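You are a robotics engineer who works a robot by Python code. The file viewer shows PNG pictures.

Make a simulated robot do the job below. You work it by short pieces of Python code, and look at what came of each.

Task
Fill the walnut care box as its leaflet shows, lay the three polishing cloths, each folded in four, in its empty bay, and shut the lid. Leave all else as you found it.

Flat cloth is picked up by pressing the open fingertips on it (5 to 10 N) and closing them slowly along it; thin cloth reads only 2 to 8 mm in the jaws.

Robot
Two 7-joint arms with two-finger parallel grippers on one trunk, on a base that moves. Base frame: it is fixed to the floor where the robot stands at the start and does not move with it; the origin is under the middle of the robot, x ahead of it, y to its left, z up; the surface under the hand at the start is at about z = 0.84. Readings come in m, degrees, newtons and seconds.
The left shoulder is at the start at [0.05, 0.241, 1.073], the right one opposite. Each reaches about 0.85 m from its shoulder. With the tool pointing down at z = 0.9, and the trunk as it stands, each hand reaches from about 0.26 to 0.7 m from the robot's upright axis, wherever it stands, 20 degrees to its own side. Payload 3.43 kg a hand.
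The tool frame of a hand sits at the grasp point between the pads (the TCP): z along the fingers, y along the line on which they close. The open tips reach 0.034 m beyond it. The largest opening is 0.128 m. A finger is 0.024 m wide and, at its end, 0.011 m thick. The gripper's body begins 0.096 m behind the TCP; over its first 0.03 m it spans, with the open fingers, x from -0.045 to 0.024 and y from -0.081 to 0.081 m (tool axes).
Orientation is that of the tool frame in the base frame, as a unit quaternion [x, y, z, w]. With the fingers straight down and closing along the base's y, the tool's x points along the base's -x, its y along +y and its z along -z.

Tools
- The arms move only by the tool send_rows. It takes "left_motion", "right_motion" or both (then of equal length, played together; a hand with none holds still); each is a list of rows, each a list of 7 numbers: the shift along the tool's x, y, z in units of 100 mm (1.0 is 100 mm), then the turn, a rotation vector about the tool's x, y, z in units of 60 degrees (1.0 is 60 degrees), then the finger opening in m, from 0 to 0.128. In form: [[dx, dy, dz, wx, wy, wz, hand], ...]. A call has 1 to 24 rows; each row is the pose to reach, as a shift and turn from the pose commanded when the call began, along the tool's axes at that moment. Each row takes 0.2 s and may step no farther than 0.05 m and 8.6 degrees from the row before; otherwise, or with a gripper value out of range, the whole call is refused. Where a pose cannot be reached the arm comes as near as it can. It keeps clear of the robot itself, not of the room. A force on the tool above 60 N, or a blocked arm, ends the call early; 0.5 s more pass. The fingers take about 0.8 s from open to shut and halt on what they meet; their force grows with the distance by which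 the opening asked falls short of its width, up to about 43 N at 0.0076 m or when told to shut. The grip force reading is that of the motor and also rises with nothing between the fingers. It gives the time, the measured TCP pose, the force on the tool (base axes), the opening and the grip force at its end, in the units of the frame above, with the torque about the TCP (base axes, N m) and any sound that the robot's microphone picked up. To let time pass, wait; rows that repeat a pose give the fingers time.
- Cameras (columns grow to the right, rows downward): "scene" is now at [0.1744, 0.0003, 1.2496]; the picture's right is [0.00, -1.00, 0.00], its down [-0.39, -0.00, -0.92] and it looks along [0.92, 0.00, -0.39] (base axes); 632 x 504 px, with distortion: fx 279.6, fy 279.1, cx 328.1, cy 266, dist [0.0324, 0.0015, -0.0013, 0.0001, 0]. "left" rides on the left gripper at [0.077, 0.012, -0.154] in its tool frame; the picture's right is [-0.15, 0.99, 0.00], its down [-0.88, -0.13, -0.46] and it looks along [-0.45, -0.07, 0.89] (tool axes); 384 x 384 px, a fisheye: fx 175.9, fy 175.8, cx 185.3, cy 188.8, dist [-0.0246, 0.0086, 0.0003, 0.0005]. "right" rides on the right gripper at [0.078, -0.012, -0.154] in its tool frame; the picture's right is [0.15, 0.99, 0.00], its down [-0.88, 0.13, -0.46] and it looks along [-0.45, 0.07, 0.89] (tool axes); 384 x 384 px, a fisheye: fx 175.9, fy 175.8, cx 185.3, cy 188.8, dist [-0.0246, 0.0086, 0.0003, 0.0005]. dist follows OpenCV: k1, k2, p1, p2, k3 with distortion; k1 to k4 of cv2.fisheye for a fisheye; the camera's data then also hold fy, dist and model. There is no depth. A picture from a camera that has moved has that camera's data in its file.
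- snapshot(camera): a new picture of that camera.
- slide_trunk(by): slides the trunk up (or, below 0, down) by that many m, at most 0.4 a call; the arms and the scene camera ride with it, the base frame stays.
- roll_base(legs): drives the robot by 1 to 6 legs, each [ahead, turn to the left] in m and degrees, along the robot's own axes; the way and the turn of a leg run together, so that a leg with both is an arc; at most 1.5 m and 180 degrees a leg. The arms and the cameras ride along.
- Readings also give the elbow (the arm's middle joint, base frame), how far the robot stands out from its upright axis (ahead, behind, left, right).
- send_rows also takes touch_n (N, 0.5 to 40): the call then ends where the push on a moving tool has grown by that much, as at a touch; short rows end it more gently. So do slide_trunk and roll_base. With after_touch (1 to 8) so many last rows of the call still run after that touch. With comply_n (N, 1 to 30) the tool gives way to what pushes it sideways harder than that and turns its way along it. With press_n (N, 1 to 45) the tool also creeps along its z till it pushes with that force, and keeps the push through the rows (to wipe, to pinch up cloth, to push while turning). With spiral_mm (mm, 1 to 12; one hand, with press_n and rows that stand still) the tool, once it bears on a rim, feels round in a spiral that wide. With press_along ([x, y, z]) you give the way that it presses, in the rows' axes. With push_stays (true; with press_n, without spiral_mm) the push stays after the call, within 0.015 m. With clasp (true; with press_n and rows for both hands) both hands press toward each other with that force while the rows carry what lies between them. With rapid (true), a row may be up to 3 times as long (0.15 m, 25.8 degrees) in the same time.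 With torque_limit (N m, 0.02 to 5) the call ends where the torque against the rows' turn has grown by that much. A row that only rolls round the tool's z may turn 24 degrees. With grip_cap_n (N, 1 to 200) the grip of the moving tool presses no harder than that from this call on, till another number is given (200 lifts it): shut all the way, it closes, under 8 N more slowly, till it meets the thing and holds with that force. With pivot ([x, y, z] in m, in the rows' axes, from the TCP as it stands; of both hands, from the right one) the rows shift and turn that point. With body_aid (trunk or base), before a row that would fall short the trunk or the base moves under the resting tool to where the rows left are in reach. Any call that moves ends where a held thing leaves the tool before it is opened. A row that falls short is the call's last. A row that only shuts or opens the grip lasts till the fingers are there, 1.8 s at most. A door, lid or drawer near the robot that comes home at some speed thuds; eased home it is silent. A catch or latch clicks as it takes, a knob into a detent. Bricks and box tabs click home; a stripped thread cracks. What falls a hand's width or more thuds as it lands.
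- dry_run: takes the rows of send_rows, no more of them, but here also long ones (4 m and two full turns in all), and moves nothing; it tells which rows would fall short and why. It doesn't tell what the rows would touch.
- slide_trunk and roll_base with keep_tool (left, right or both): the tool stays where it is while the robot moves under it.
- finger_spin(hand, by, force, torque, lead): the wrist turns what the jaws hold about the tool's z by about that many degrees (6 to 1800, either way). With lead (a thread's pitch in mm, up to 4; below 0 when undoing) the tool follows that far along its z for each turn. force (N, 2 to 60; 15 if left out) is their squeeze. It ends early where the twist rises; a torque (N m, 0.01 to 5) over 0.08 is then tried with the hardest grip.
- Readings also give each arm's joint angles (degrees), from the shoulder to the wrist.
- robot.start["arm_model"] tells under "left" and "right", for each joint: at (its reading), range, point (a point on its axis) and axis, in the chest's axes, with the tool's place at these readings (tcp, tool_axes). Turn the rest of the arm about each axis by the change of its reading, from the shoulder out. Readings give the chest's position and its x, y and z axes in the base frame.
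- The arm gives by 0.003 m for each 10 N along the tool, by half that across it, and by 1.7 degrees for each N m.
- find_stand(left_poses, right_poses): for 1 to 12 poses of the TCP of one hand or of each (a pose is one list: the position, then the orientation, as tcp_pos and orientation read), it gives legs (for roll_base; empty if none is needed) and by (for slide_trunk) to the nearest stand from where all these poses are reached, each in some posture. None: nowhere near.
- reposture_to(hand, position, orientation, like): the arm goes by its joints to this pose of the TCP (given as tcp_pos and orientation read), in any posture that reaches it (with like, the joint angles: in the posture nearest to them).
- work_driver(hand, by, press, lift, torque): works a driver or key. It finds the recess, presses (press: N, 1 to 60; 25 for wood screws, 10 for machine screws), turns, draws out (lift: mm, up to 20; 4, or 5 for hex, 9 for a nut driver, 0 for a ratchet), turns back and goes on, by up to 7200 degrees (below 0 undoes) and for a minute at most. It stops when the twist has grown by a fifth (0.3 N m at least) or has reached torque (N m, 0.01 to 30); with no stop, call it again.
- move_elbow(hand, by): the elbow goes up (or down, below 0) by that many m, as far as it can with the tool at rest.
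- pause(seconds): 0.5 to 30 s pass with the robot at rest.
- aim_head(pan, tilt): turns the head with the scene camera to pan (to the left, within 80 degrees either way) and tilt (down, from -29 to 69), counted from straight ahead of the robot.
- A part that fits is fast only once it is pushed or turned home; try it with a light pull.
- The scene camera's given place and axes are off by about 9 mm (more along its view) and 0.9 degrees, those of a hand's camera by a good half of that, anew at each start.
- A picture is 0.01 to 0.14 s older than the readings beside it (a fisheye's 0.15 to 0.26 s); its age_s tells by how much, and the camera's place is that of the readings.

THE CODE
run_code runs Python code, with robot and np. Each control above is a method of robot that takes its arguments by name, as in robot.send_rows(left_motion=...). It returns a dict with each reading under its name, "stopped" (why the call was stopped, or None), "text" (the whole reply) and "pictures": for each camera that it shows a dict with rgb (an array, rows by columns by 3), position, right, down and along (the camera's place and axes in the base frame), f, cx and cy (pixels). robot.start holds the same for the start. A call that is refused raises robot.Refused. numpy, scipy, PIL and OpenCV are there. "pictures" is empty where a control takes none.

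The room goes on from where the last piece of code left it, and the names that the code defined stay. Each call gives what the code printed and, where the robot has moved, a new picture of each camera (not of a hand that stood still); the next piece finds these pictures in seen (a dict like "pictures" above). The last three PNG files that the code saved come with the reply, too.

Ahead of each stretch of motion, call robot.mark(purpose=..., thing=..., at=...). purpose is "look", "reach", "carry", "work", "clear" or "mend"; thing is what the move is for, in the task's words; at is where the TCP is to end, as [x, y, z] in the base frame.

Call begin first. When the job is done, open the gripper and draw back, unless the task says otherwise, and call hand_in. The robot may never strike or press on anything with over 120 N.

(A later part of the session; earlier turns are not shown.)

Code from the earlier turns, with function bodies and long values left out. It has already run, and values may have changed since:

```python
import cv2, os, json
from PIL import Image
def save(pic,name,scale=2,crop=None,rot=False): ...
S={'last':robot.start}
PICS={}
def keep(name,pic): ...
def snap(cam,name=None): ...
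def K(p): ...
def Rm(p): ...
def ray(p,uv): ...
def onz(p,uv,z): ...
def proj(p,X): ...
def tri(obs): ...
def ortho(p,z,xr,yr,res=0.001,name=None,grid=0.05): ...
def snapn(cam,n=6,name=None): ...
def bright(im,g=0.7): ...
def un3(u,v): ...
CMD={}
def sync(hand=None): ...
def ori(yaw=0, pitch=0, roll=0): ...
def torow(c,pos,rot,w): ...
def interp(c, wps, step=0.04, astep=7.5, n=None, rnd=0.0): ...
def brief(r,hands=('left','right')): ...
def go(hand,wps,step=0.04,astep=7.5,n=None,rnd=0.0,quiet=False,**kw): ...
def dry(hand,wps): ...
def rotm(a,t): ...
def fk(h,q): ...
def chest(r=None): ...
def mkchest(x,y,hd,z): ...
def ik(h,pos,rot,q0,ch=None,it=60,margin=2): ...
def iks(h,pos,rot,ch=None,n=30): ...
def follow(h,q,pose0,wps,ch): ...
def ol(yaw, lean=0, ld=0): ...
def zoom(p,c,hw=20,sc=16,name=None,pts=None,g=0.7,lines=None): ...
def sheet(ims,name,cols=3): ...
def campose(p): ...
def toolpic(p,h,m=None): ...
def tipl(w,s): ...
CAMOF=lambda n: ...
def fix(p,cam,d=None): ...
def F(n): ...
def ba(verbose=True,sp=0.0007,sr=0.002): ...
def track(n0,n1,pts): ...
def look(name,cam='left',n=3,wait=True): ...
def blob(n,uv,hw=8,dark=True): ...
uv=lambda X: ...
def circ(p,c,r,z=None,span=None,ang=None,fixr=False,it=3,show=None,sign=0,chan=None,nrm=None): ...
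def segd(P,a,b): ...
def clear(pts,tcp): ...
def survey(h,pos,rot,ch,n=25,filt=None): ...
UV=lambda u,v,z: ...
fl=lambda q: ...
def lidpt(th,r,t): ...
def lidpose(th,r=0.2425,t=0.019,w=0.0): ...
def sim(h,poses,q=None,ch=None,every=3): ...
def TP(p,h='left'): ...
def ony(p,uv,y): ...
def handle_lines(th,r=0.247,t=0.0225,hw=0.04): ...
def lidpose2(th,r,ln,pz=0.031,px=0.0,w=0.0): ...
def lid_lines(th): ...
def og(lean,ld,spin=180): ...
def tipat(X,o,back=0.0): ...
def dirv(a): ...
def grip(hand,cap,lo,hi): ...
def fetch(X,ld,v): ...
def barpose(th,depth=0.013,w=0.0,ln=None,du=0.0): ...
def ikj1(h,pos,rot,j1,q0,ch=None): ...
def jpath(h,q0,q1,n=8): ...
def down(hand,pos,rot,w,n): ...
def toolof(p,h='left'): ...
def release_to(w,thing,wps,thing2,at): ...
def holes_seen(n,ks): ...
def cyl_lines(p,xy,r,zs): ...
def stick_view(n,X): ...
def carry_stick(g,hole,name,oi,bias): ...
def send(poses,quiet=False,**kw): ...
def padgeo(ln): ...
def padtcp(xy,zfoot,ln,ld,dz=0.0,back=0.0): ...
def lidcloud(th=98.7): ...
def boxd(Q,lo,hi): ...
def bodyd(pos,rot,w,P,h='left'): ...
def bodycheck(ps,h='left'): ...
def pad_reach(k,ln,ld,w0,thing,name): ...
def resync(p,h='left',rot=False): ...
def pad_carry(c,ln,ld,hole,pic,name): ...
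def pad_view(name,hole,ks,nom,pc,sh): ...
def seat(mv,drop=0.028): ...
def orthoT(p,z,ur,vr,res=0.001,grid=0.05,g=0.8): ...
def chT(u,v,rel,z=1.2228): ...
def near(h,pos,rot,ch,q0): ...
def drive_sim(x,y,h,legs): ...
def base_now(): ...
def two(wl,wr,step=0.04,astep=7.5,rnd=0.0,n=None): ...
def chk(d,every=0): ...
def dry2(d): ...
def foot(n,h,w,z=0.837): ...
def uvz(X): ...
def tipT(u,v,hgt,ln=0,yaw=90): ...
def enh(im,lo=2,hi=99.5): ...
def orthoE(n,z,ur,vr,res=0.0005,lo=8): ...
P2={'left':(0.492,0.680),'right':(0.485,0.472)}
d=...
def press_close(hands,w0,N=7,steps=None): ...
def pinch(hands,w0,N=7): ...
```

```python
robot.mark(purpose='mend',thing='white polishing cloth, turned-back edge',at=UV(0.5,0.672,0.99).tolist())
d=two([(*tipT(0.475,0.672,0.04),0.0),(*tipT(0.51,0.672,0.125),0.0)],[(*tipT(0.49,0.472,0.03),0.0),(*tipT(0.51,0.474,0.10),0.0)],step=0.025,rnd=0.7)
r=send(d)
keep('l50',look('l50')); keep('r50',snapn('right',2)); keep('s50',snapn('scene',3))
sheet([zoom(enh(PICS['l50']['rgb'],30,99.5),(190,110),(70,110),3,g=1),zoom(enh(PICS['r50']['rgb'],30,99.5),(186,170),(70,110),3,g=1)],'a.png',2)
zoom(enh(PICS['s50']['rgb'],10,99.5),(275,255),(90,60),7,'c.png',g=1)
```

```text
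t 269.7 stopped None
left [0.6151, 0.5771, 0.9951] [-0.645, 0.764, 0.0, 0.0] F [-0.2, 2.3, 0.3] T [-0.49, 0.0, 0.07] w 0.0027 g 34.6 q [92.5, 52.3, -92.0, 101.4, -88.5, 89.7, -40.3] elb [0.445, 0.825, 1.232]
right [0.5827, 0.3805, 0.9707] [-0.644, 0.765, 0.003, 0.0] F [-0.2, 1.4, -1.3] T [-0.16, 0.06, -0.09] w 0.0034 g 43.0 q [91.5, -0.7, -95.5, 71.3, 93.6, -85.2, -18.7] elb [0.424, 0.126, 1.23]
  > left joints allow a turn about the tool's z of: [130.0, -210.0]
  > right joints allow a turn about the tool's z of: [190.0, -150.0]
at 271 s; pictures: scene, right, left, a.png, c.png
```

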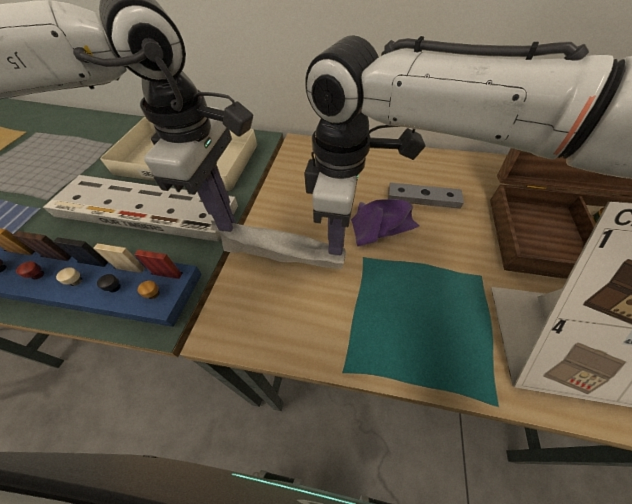

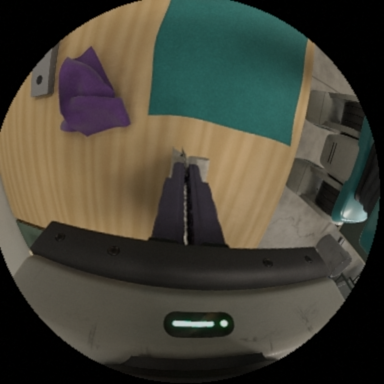

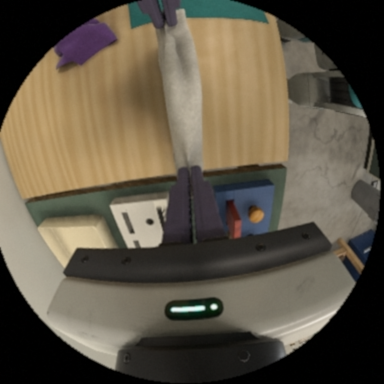

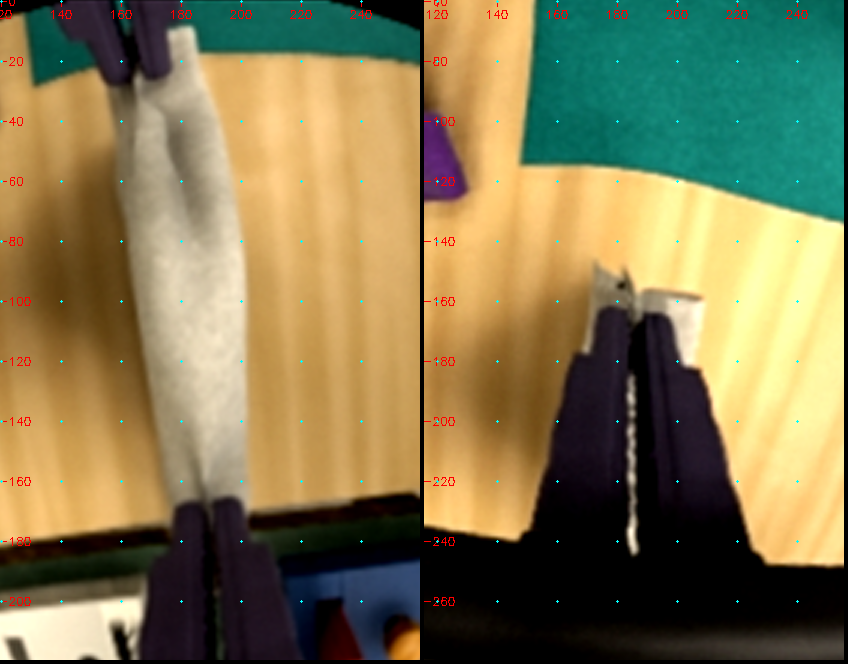

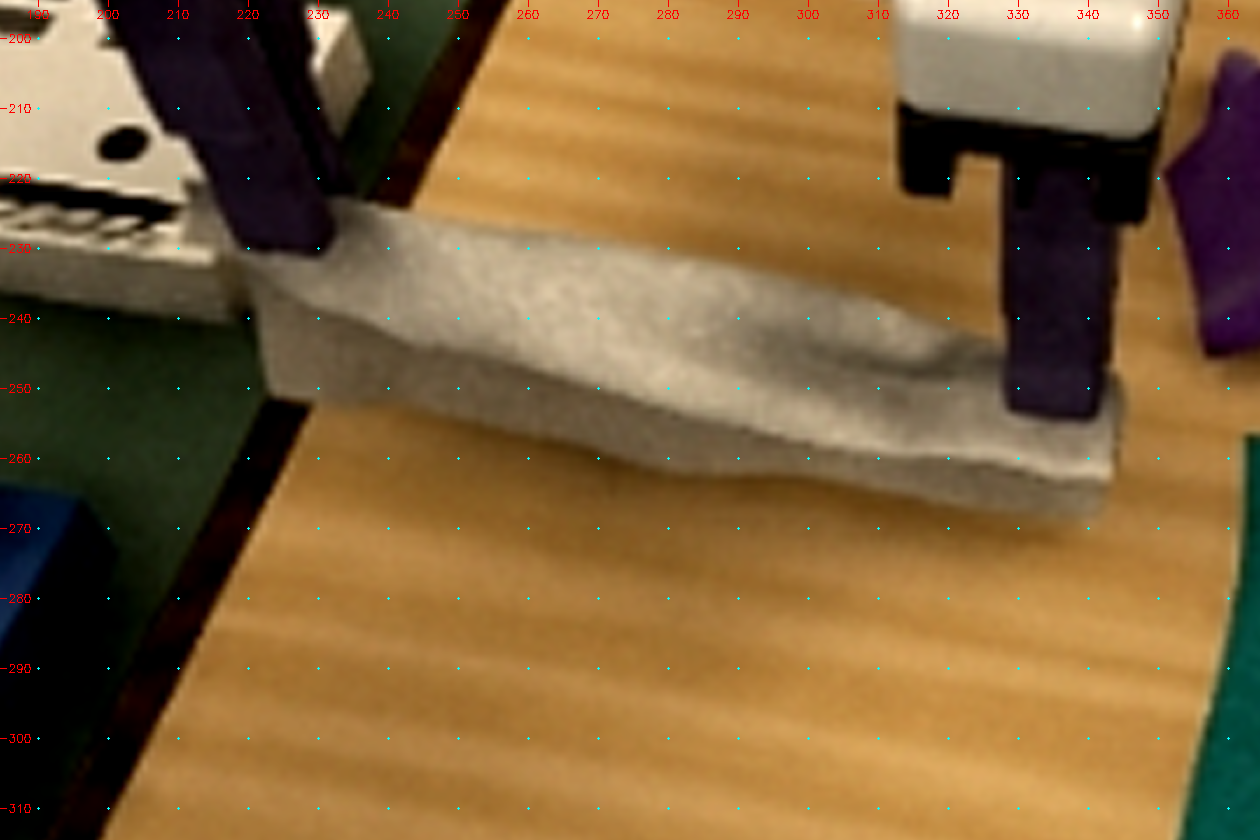

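```python
ps=snapn('scene',4,'sc_w10'); pl=snapn('left',4,'l_w10'); pr=snapn('right',4,'r_w10')
Image.fromarray(cv2.resize(bright(ps['rgb'],0.8),None,fx=2,fy=2,interpolation=cv2.INTER_CUBIC)).save('a.png')
sheet([cv2.resize(bright(p['rgb'],0.8),None,fx=2,fy=2,interpolation=cv2.INTER_CUBIC) for p in (pl,pr)],'b.png',2)
brief(S['last'])
print(uvz(np.array(S['last']['left_tcp_pos'])),uvz(np.array(S['last']['right_tcp_pos'])))
```

```text
t 270.3 stopped None
left [0.615, 0.5772, 0.9949] [-0.645, 0.764, 0.0, 0.0] F [-0.3, 2.3, 0.4] T [-0.5, -0.02, 0.07] w 0.0027 g 34.7 q [92.5, 52.3, -92.0, 101.4, -88.5, 89.7, -40.3] elb [0.445, 0.825, 1.232]
right [0.5826, 0.3805, 0.9704] [-0.644, 0.765, 0.003, 0.0] F [-0.3, 1.8, -1.4] T [-0.21, 0.03, -0.08] w 0.0034 g 43.7 q [91.5, -0.7, -95.5, 71.4, 93.6, -85.2, -18.7] elb [0.424, 0.126, 1.23]
[0.509  0.6726 0.9949] [0.5102 0.4732 0.9704]
at 272 s; pictures: a.png, b.png
```

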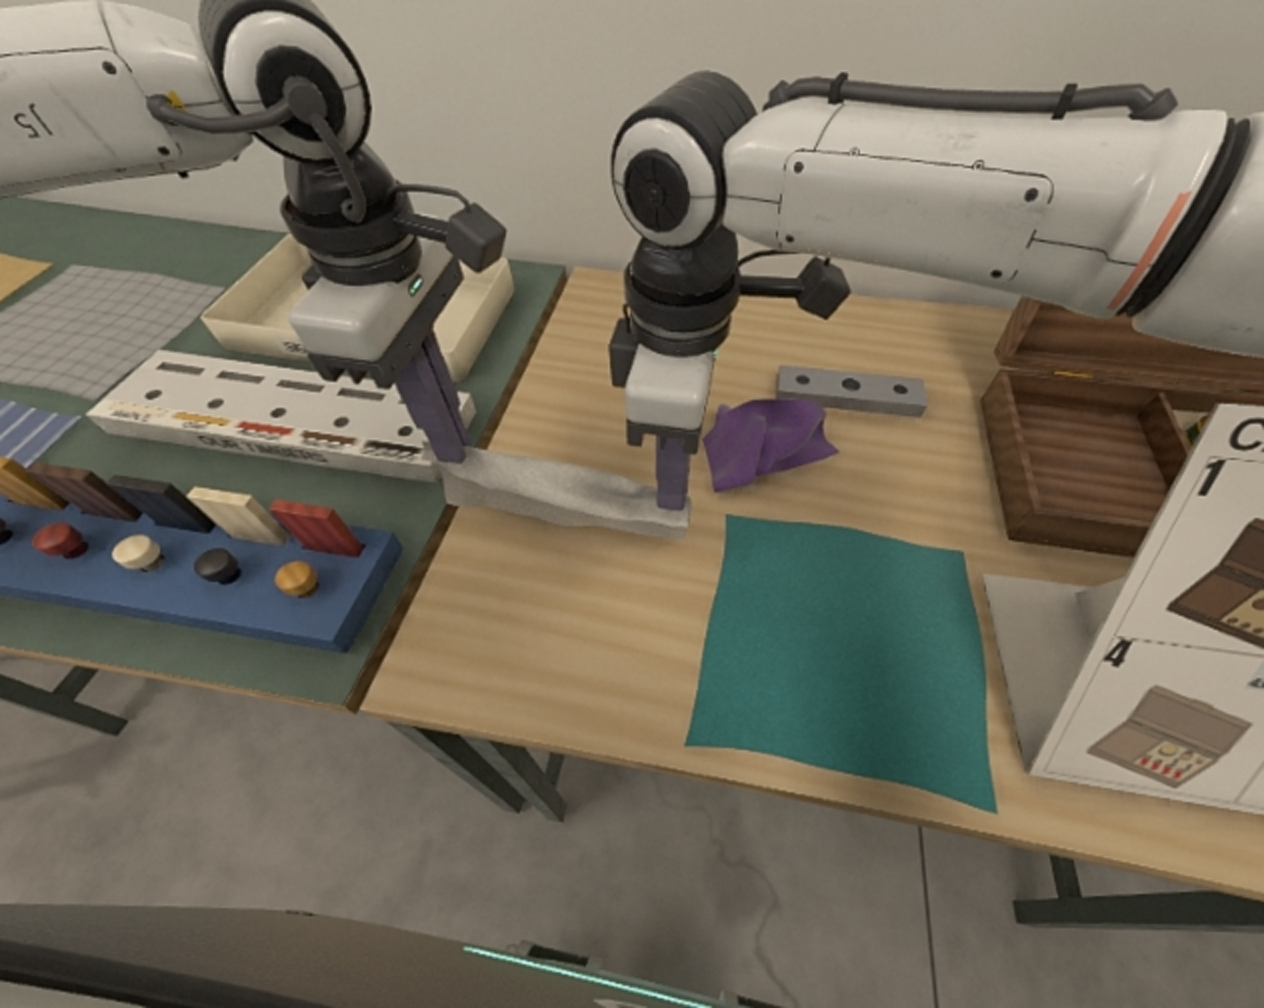

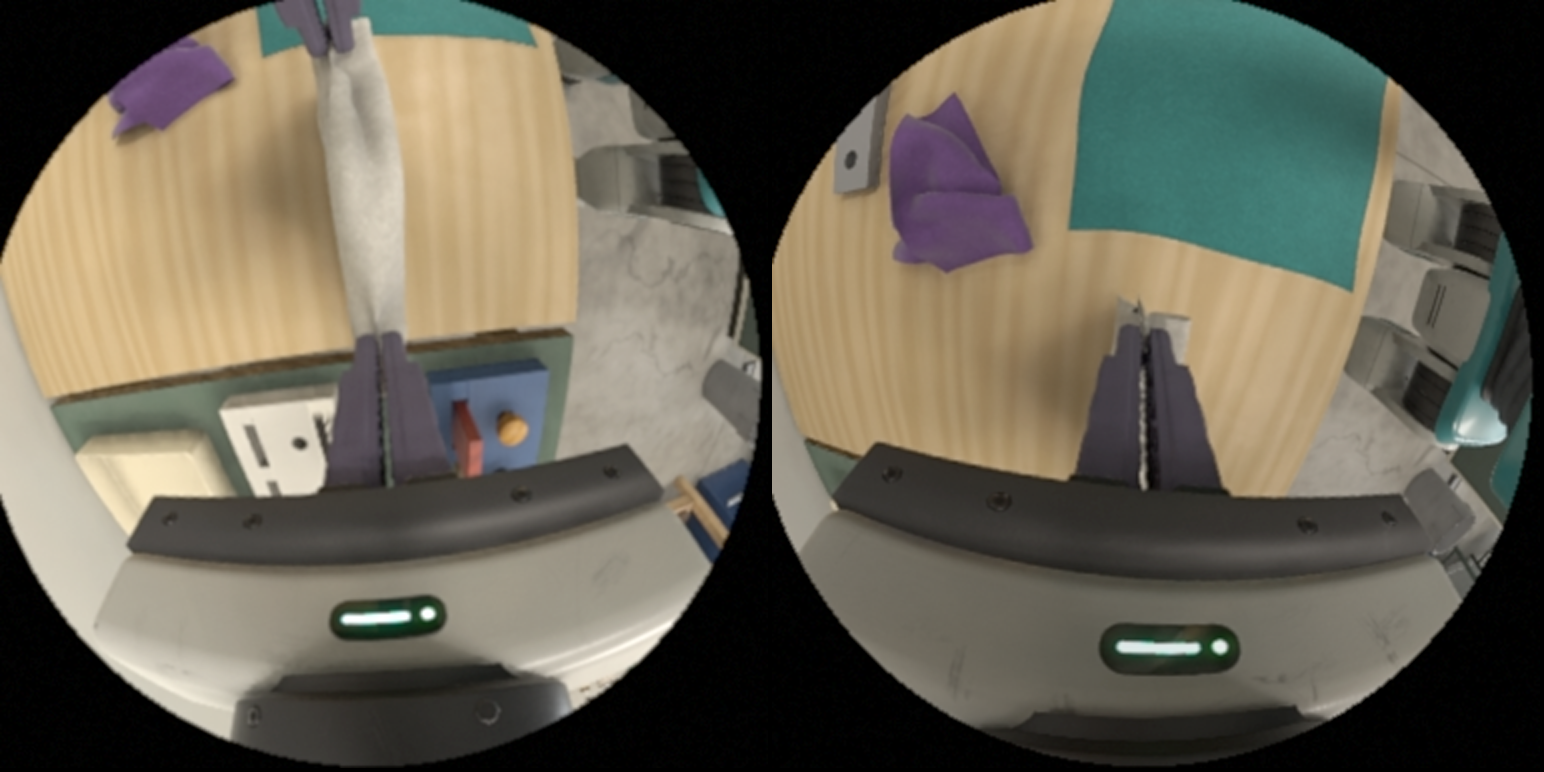

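```python
p=F('sc_w10')
pts=[proj(p,UV(0.51,v,z)[None])[0] for v in (0.45,0.70) for z in (0.84,0.88,0.92,0.96)]
print(np.round(pts,1))
zoom(p,(285,250),(80,40),8,'a.png',pts=pts,g=0.9)
zoom(F('l_w10'),(180,90),(50,90),5,'b.png',g=1.0)
zoom(F('r_w10'),(190,165),(30,30),12,'c.png',g=1.0)
```

```text
[[346.1 278.2]
 [347.1 267.4]
 [348.3 255.2]
 [349.7 241.3]
 [232.  260.9]
 [226.4 249.5]
 [220.1 236.7]
 [213.  222.2]]
at 272 s; pictures: a.png, b.png, c.png
```

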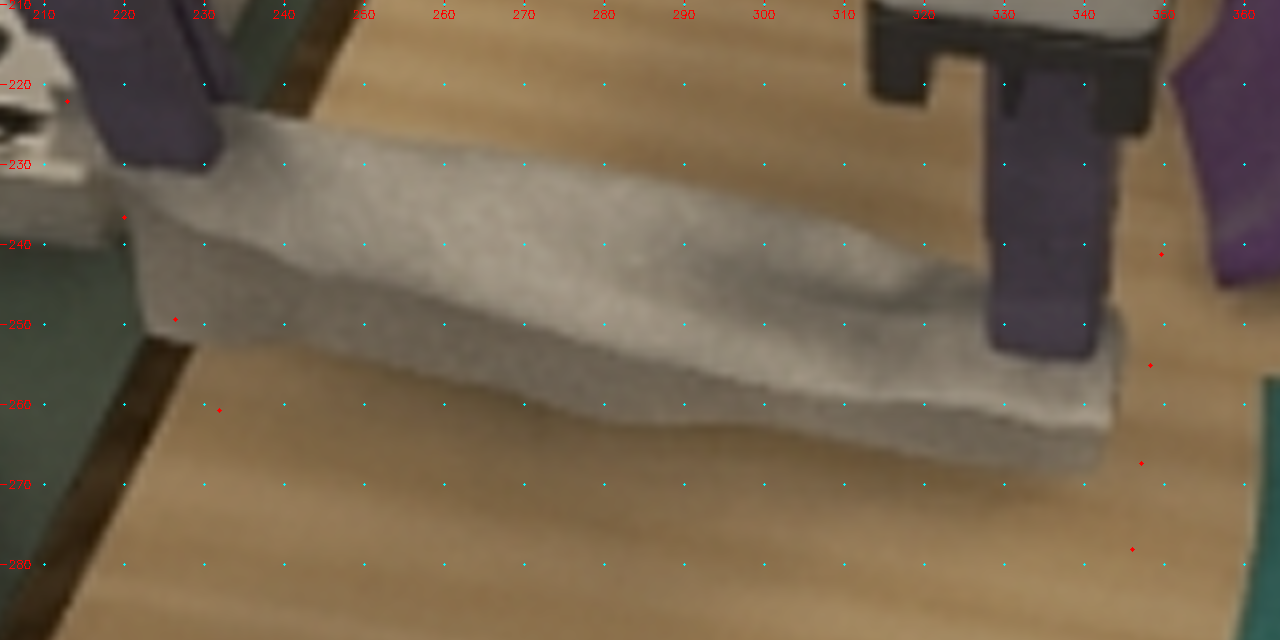

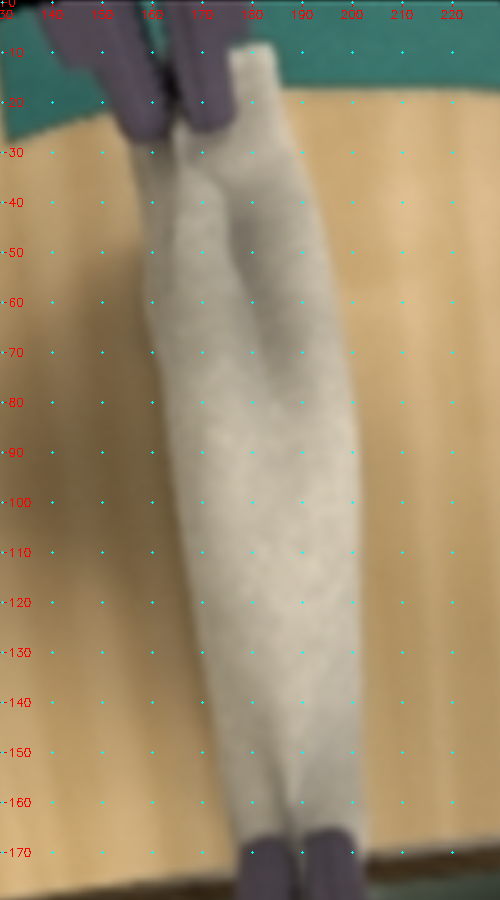

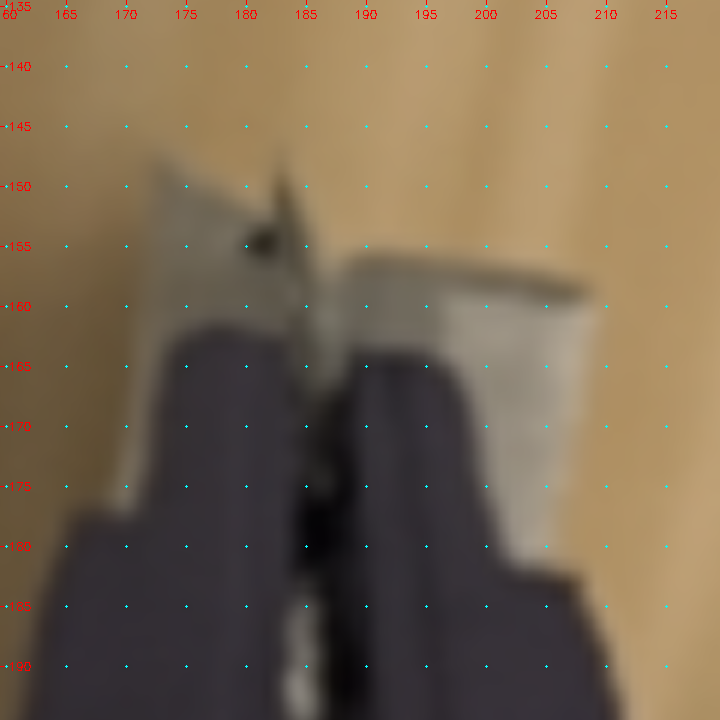

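```python
L=lambda u,h,w=0.0:(*tipT(u,0.672,h),w); Rr=lambda u,h,w=0.0:(*tipT(u,0.474,h),w)
wl=[L(0.495,0.082),L(0.46,0.047),L(0.41,0.028)]
wr=[Rr(0.498,0.058),Rr(0.473,0.037),Rr(0.435,0.028)]
d=two(wl,wr,n=9,rnd=0.3)
for a,b in zip(d['left'],d['right']): print(np.round(uvz(a[0]),3),np.round(uvz(b[0]),3))
d2={'left':d['left']+[L(0.385,0.002)],'right':d['right']+[Rr(0.41,0.002)]}
dry2(d2)
```

```text
[0.504 0.672 0.98 ] [0.506 0.473 0.959]
[0.498 0.672 0.965] [0.503 0.474 0.947]
[0.489 0.672 0.952] [0.498 0.474 0.936]
[0.478 0.672 0.941] [0.49  0.474 0.927]
[0.467 0.672 0.93 ] [0.481 0.474 0.919]
[0.454 0.672 0.921] [0.471 0.474 0.913]
[0.44  0.672 0.915] [0.459 0.474 0.909]
[0.425 0.672 0.909] [0.447 0.474 0.906]
[0.41  0.672 0.903] [0.435 0.474 0.903]
every row is in reach
at 272 s; pictures: scene
```

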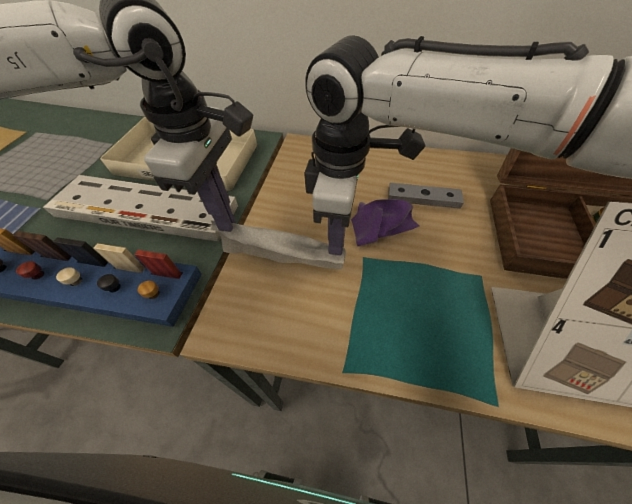

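```python
chk(d2)
robot.mark(purpose='work',thing='white polishing cloth',at=list(map(float,d['left'][-1][0])))
r=send(d)
ps=look('sc_w11','scene'); pl=snapn('left',3,'l_w11'); pr=snapn('right',3,'r_w11')
zoom(F('sc_w11'),(280,295),(90,50),7,'a.png',g=0.9)
sheet([zoom(F('l_w11'),(170,95),(80,95),4,g=1.0),zoom(F('r_w11'),(175,160),(50,48),8,g=1.0)],'b.png',2)
```

```text
left min clearance [0.65  0.52  0.515] max err 0.0 end q [  79.   64. -101.  126. -106.   76.  -25.]
body: lid 0.559 leaflet 0.404
right min clearance [0.138 0.138 0.316] max err 0.0 end q [  84.    1. -104.   92.   83.  -76.    1.]
body: lid 0.394 leaflet 0.205
t 274.4 stopped None
left [0.5168, 0.5934, 0.9029] [-0.645, 0.764, 0.002, -0.002] F [2.3, 0.6, 0.4] T [-0.25, 0.39, 0.14] w 0.0027 g 34.3 q [82.4, 62.4, -98.7, 122.1, -101.1, 79.0, -28.3] elb [0.406, 0.865, 1.201]
right [0.5077, 0.3944, 0.9036] [-0.644, 0.765, 0.003, 0.0] F [-1.8, 2.1, -1.0] T [-0.27, -0.35, 0.02] w 0.0034 g 42.6 q [85.2, 2.0, -100.1, 87.9, 85.8, -79.4, -3.8] elb [0.421, 0.111, 1.195]
  > left joints allow a turn about the tool's z of: [140.0, -200.0]
  > right joints allow a turn about the tool's z of: [190.0, -160.0]
at 275 s; pictures: scene, right, left, a.png, b.png
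```

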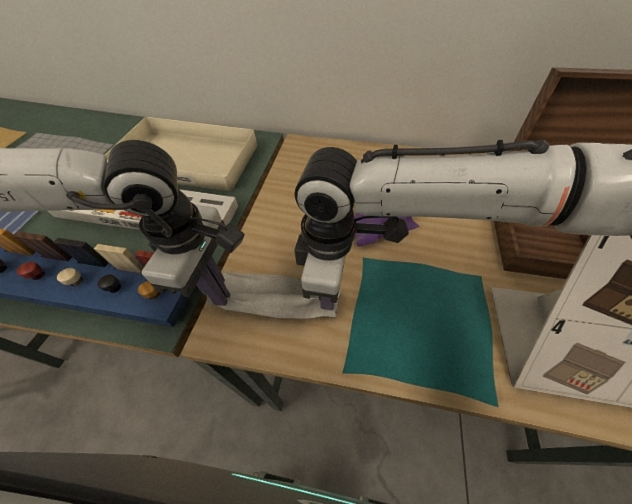

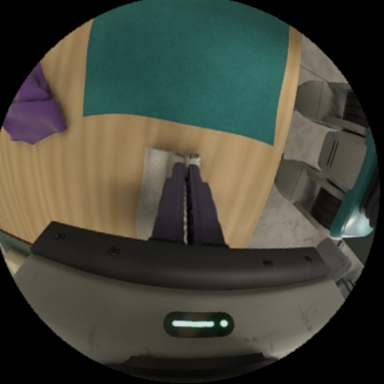

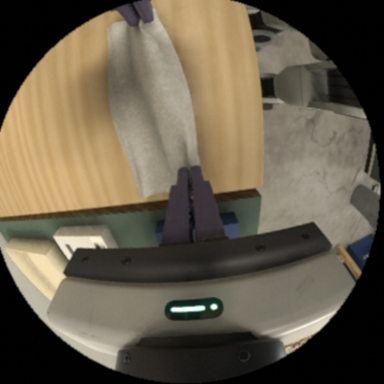

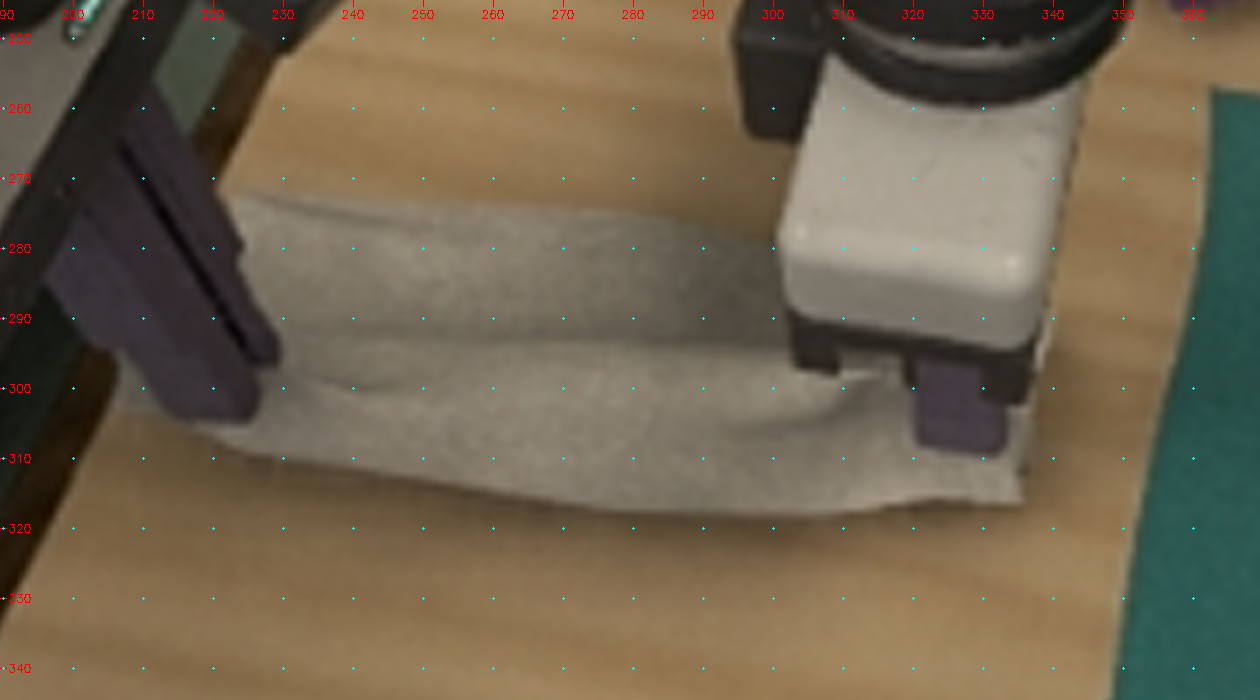

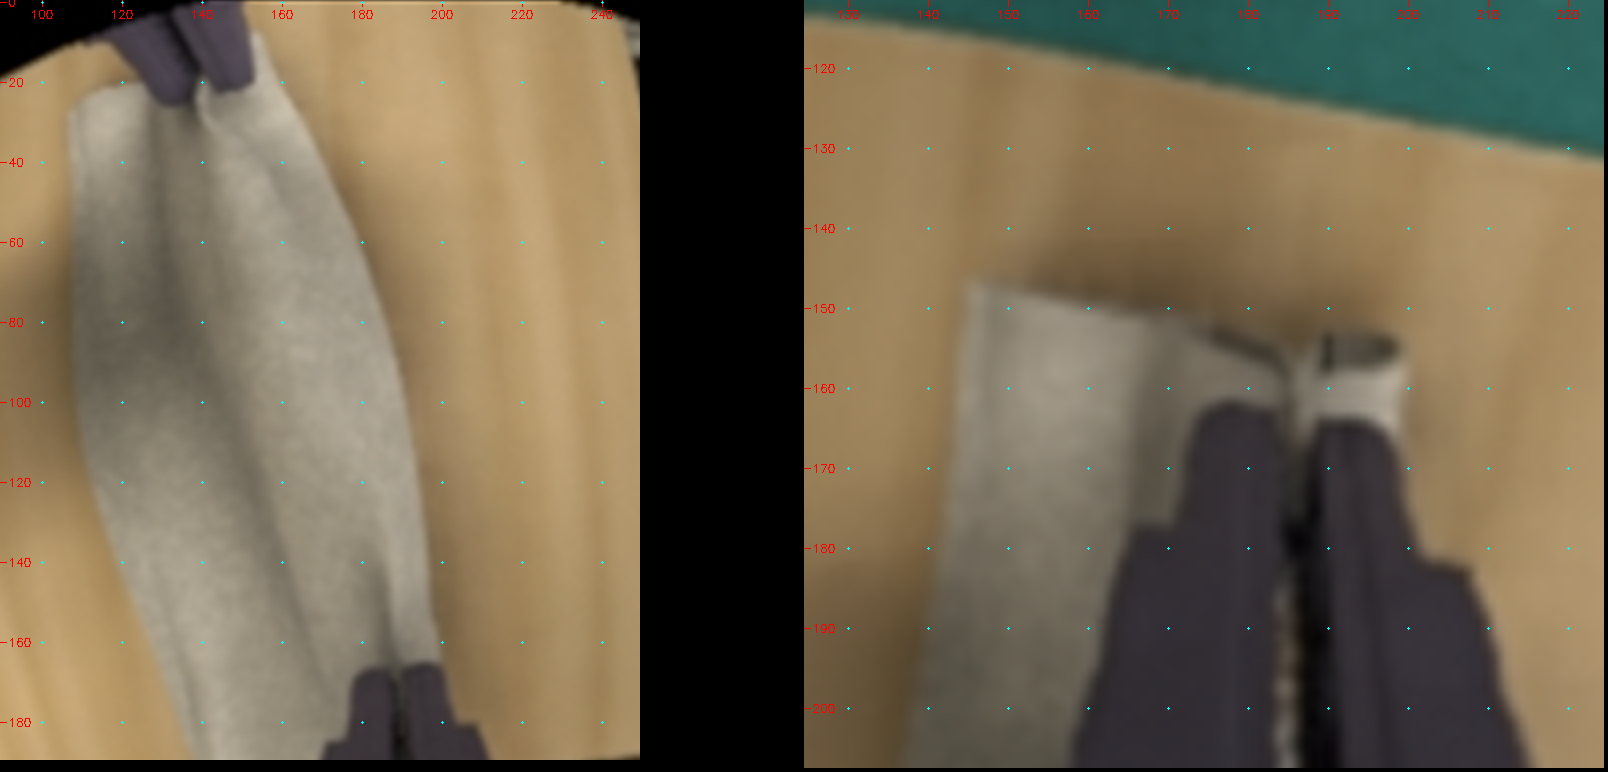

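```python
ur=(0.35,0.55); vr=(0.42,0.73)
sheet([orthoE('sc_w11',0.842,ur,vr,0.0005),orthoE('l_w11',0.842,ur,vr,0.0005),orthoE('r_w11',0.842,ur,vr,0.0005),orthoE('l_w11',0.862,ur,vr,0.0005)],'a.png',2)
p=F('r_w11')
# intersect rays with plane v=0.452 (cloth's right edge)
def onv(p,px,v):
    a=onz(p,px,0.84); b=onz(p,px,0.9); a=uvz(a); b=uvz(b); s=(v-a[1])/(b[1]-a[1]); return a+s*(b-a)
for px in [(145,147),(170,151),(175,152),(185,156),(188,156),(199,157),(199,154),(190,153)]:
    print(px,np.round(onv(p,px,0.452),3),np.round(onv(p,px,0.456),3))
zoom(p,(185,157),(22,14),30,'b.png',g=1.0)
zoom(F('sc_w11'),(328,305),(22,16),24,'c.png',g=0.9)
```

```text
Traceback (most recent call last):
  File "code102", line 8, in <module>
    print(px,np.round(onv(p,px,0.452),3),np.round(onv(p,px,0.456),3))
                      ~~~^^^^^^^^^^^^
  File "code102", line 6, in onv
    a=onz(p,px,0.84); b=onz(p,px,0.9); a=uvz(a); b=uvz(b); s=(v-a[1])/(b[1]-a[1]); return a+s*(b-a)
                                         ~~~^^^
  File "code90", line 3, in uvz
    def uvz(X): return np.array([X@U,X@V,X[2]])
                                         ~^^^
IndexError: index 2 is out of bounds for axis 0 with size 1
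at 275 s; pictures: a.png
```

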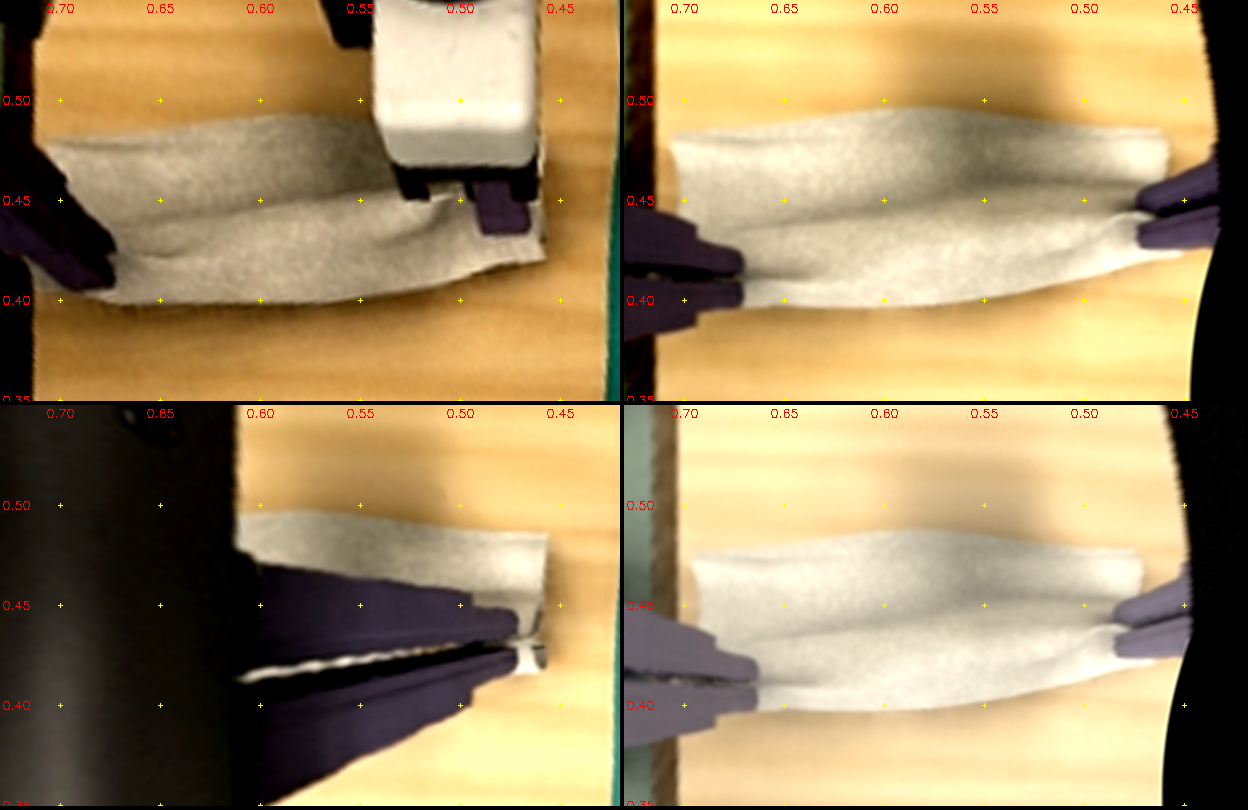

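```python
def onv(p,px,v):
    a=uvz(onz(p,px,0.84).ravel()); b=uvz(onz(p,px,0.9).ravel()); s=(v-a[1])/(b[1]-a[1]); return a+s*(b-a)
for px in [(145,147),(170,151),(175,152),(185,156),(188,156),(199,157),(199,154),(190,153)]:
    print(px,np.round(onv(p,px,0.455),3),np.round(onv(p,px,0.458),3))
zoom(p,(185,157),(22,14),30,'b.png',g=1.0)
zoom(F('sc_w11'),(328,305),(22,16),24,'c.png',g=0.9)
```

```text
(145, 147) [0.485 0.455 0.848] [0.487 0.458 0.837]
(170, 151) [0.454 0.455 0.854] [0.454 0.458 0.843]
(175, 152) [0.448 0.455 0.856] [0.448 0.458 0.845]
(185, 156) [0.436 0.455 0.867] [0.436 0.458 0.857]
(188, 156) [0.433 0.455 0.865] [0.432 0.458 0.855]
(199, 157) [0.42  0.455 0.863] [0.419 0.458 0.853]
(199, 154) [0.419 0.455 0.85 ] [0.418 0.458 0.839]
(190, 153) [0.43  0.455 0.851] [0.429 0.458 0.84 ]
at 275 s; pictures: b.png, c.png
```

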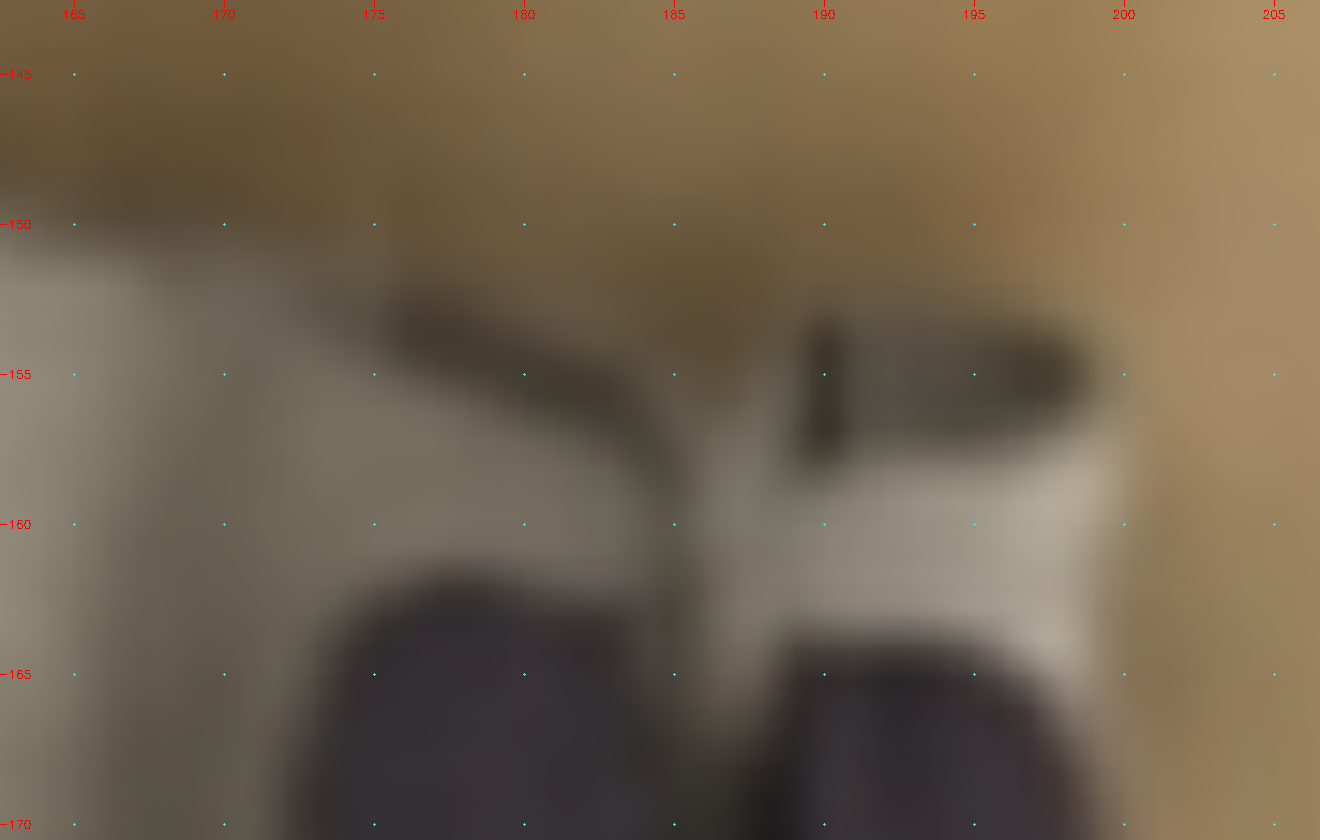

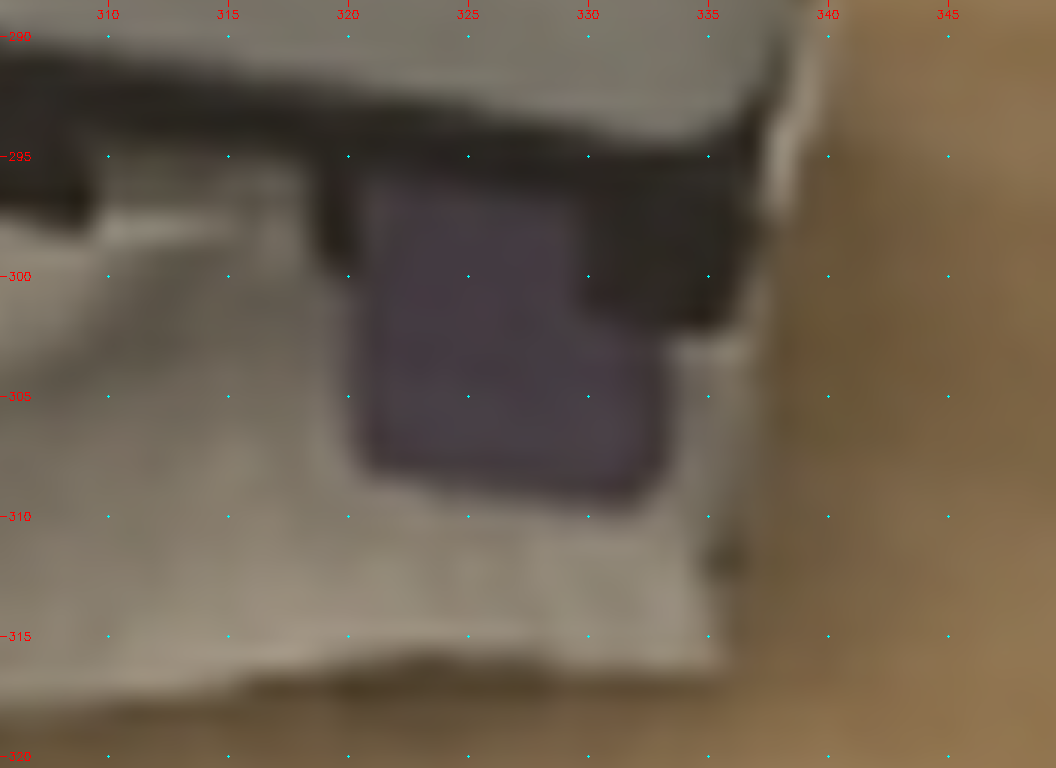

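```python
d={'left':[L(0.41,0.018),L(0.409,0.009),L(0.408,0.004)],'right':[Rr(0.44,0.018),Rr(0.445,0.009),Rr(0.447,0.004)]}
robot.mark(purpose='work',thing='white polishing cloth',at=list(map(float,L(0.378,0.002)[0])))
r=send(d,quiet=True)
ss=[0,0,0.2,0.4,0.6,0.8,1.0]
d={'left':[L(0.408-0.03*s,0.004,0.042*s if s>0.25 else (0.013 if s>0 else 0.0)) for s in ss],'right':[Rr(0.447-0.044*s,0.004,0.042*s if s>0.25 else (0.013 if s>0 else 0.0)) for s in ss]}
r=send(d,press_n=4)
ps=look('sc_w12','scene'); pl=snapn('left',3,'l_w12'); pr=snapn('right',3,'r_w12')
ur=(0.32,0.52); vr=(0.42,0.73)
sheet([orthoE('sc_w12',0.842,ur,vr,0.0005),orthoE('l_w12',0.842,ur,vr,0.0005),orthoE('r_w12',0.842,ur,vr,0.0005)],'a.png',2)
```

```text
t 277.8 stopped None
left [0.4862, 0.5986, 0.8761] [-0.645, 0.764, -0.003, 0.001] F [2.6, 0.2, 2.3] T [-0.16, 0.16, -0.09] w 0.0418 g 1.2 q [79.3, 64.8, -102.3, 127.1, -107.5, 75.3, -24.2] elb [0.394, 0.874, 1.193]
right [0.4768, 0.399, 0.8766] [-0.643, 0.766, 0.0, 0.0] F [1.8, 1.6, 2.9] T [-0.12, 0.17, 0.02] w 0.0414 g 0.2 q [83.3, 1.7, -103.5, 92.9, 82.4, -76.8, 2.5] elb [0.419, 0.113, 1.184]
  > left joints allow a turn about the tool's z of: [150.0, -200.0]
  > right joints allow a turn about the tool's z of: [170.0, -170.0]
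at 278 s; pictures: scene, right, left, a.png
```

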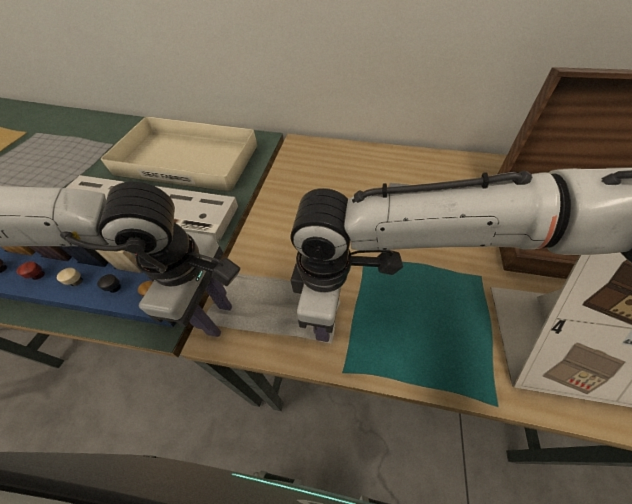

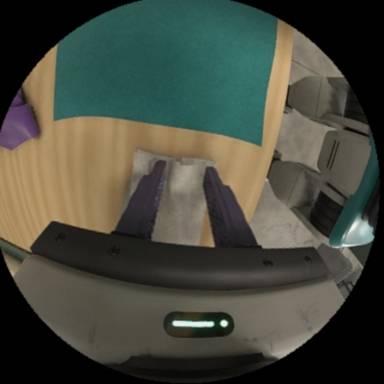

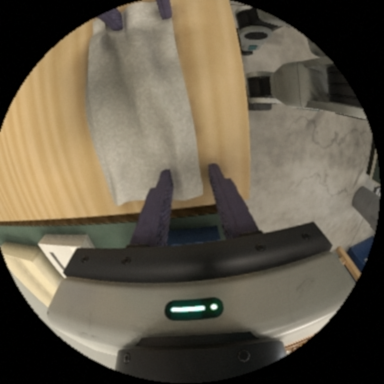

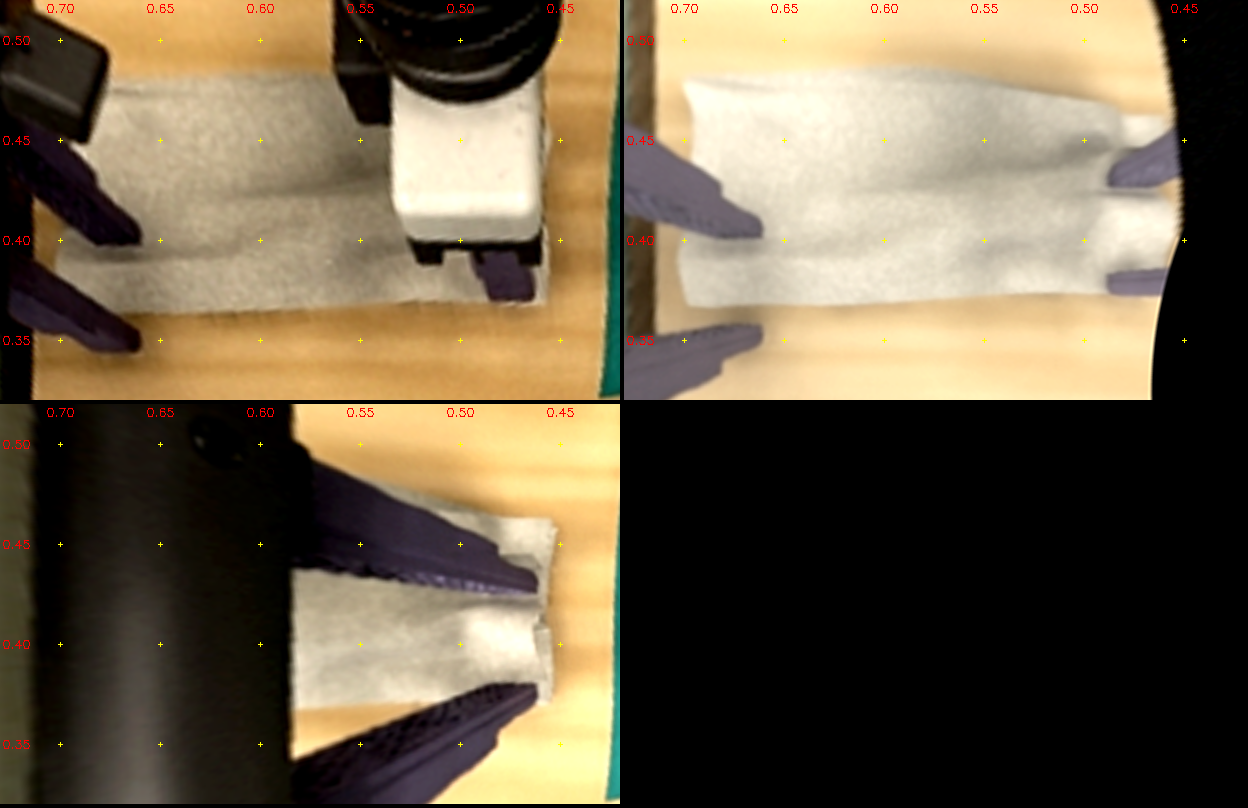

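```python
zoom(F('r_w12'),(175,175),(48,32),14,'a.png',g=1.1)
zoom(F('l_w12'),(135,40),(50,40),12,'b.png',g=1.2)
```

```text
at 278 s; pictures: a.png, b.png
```

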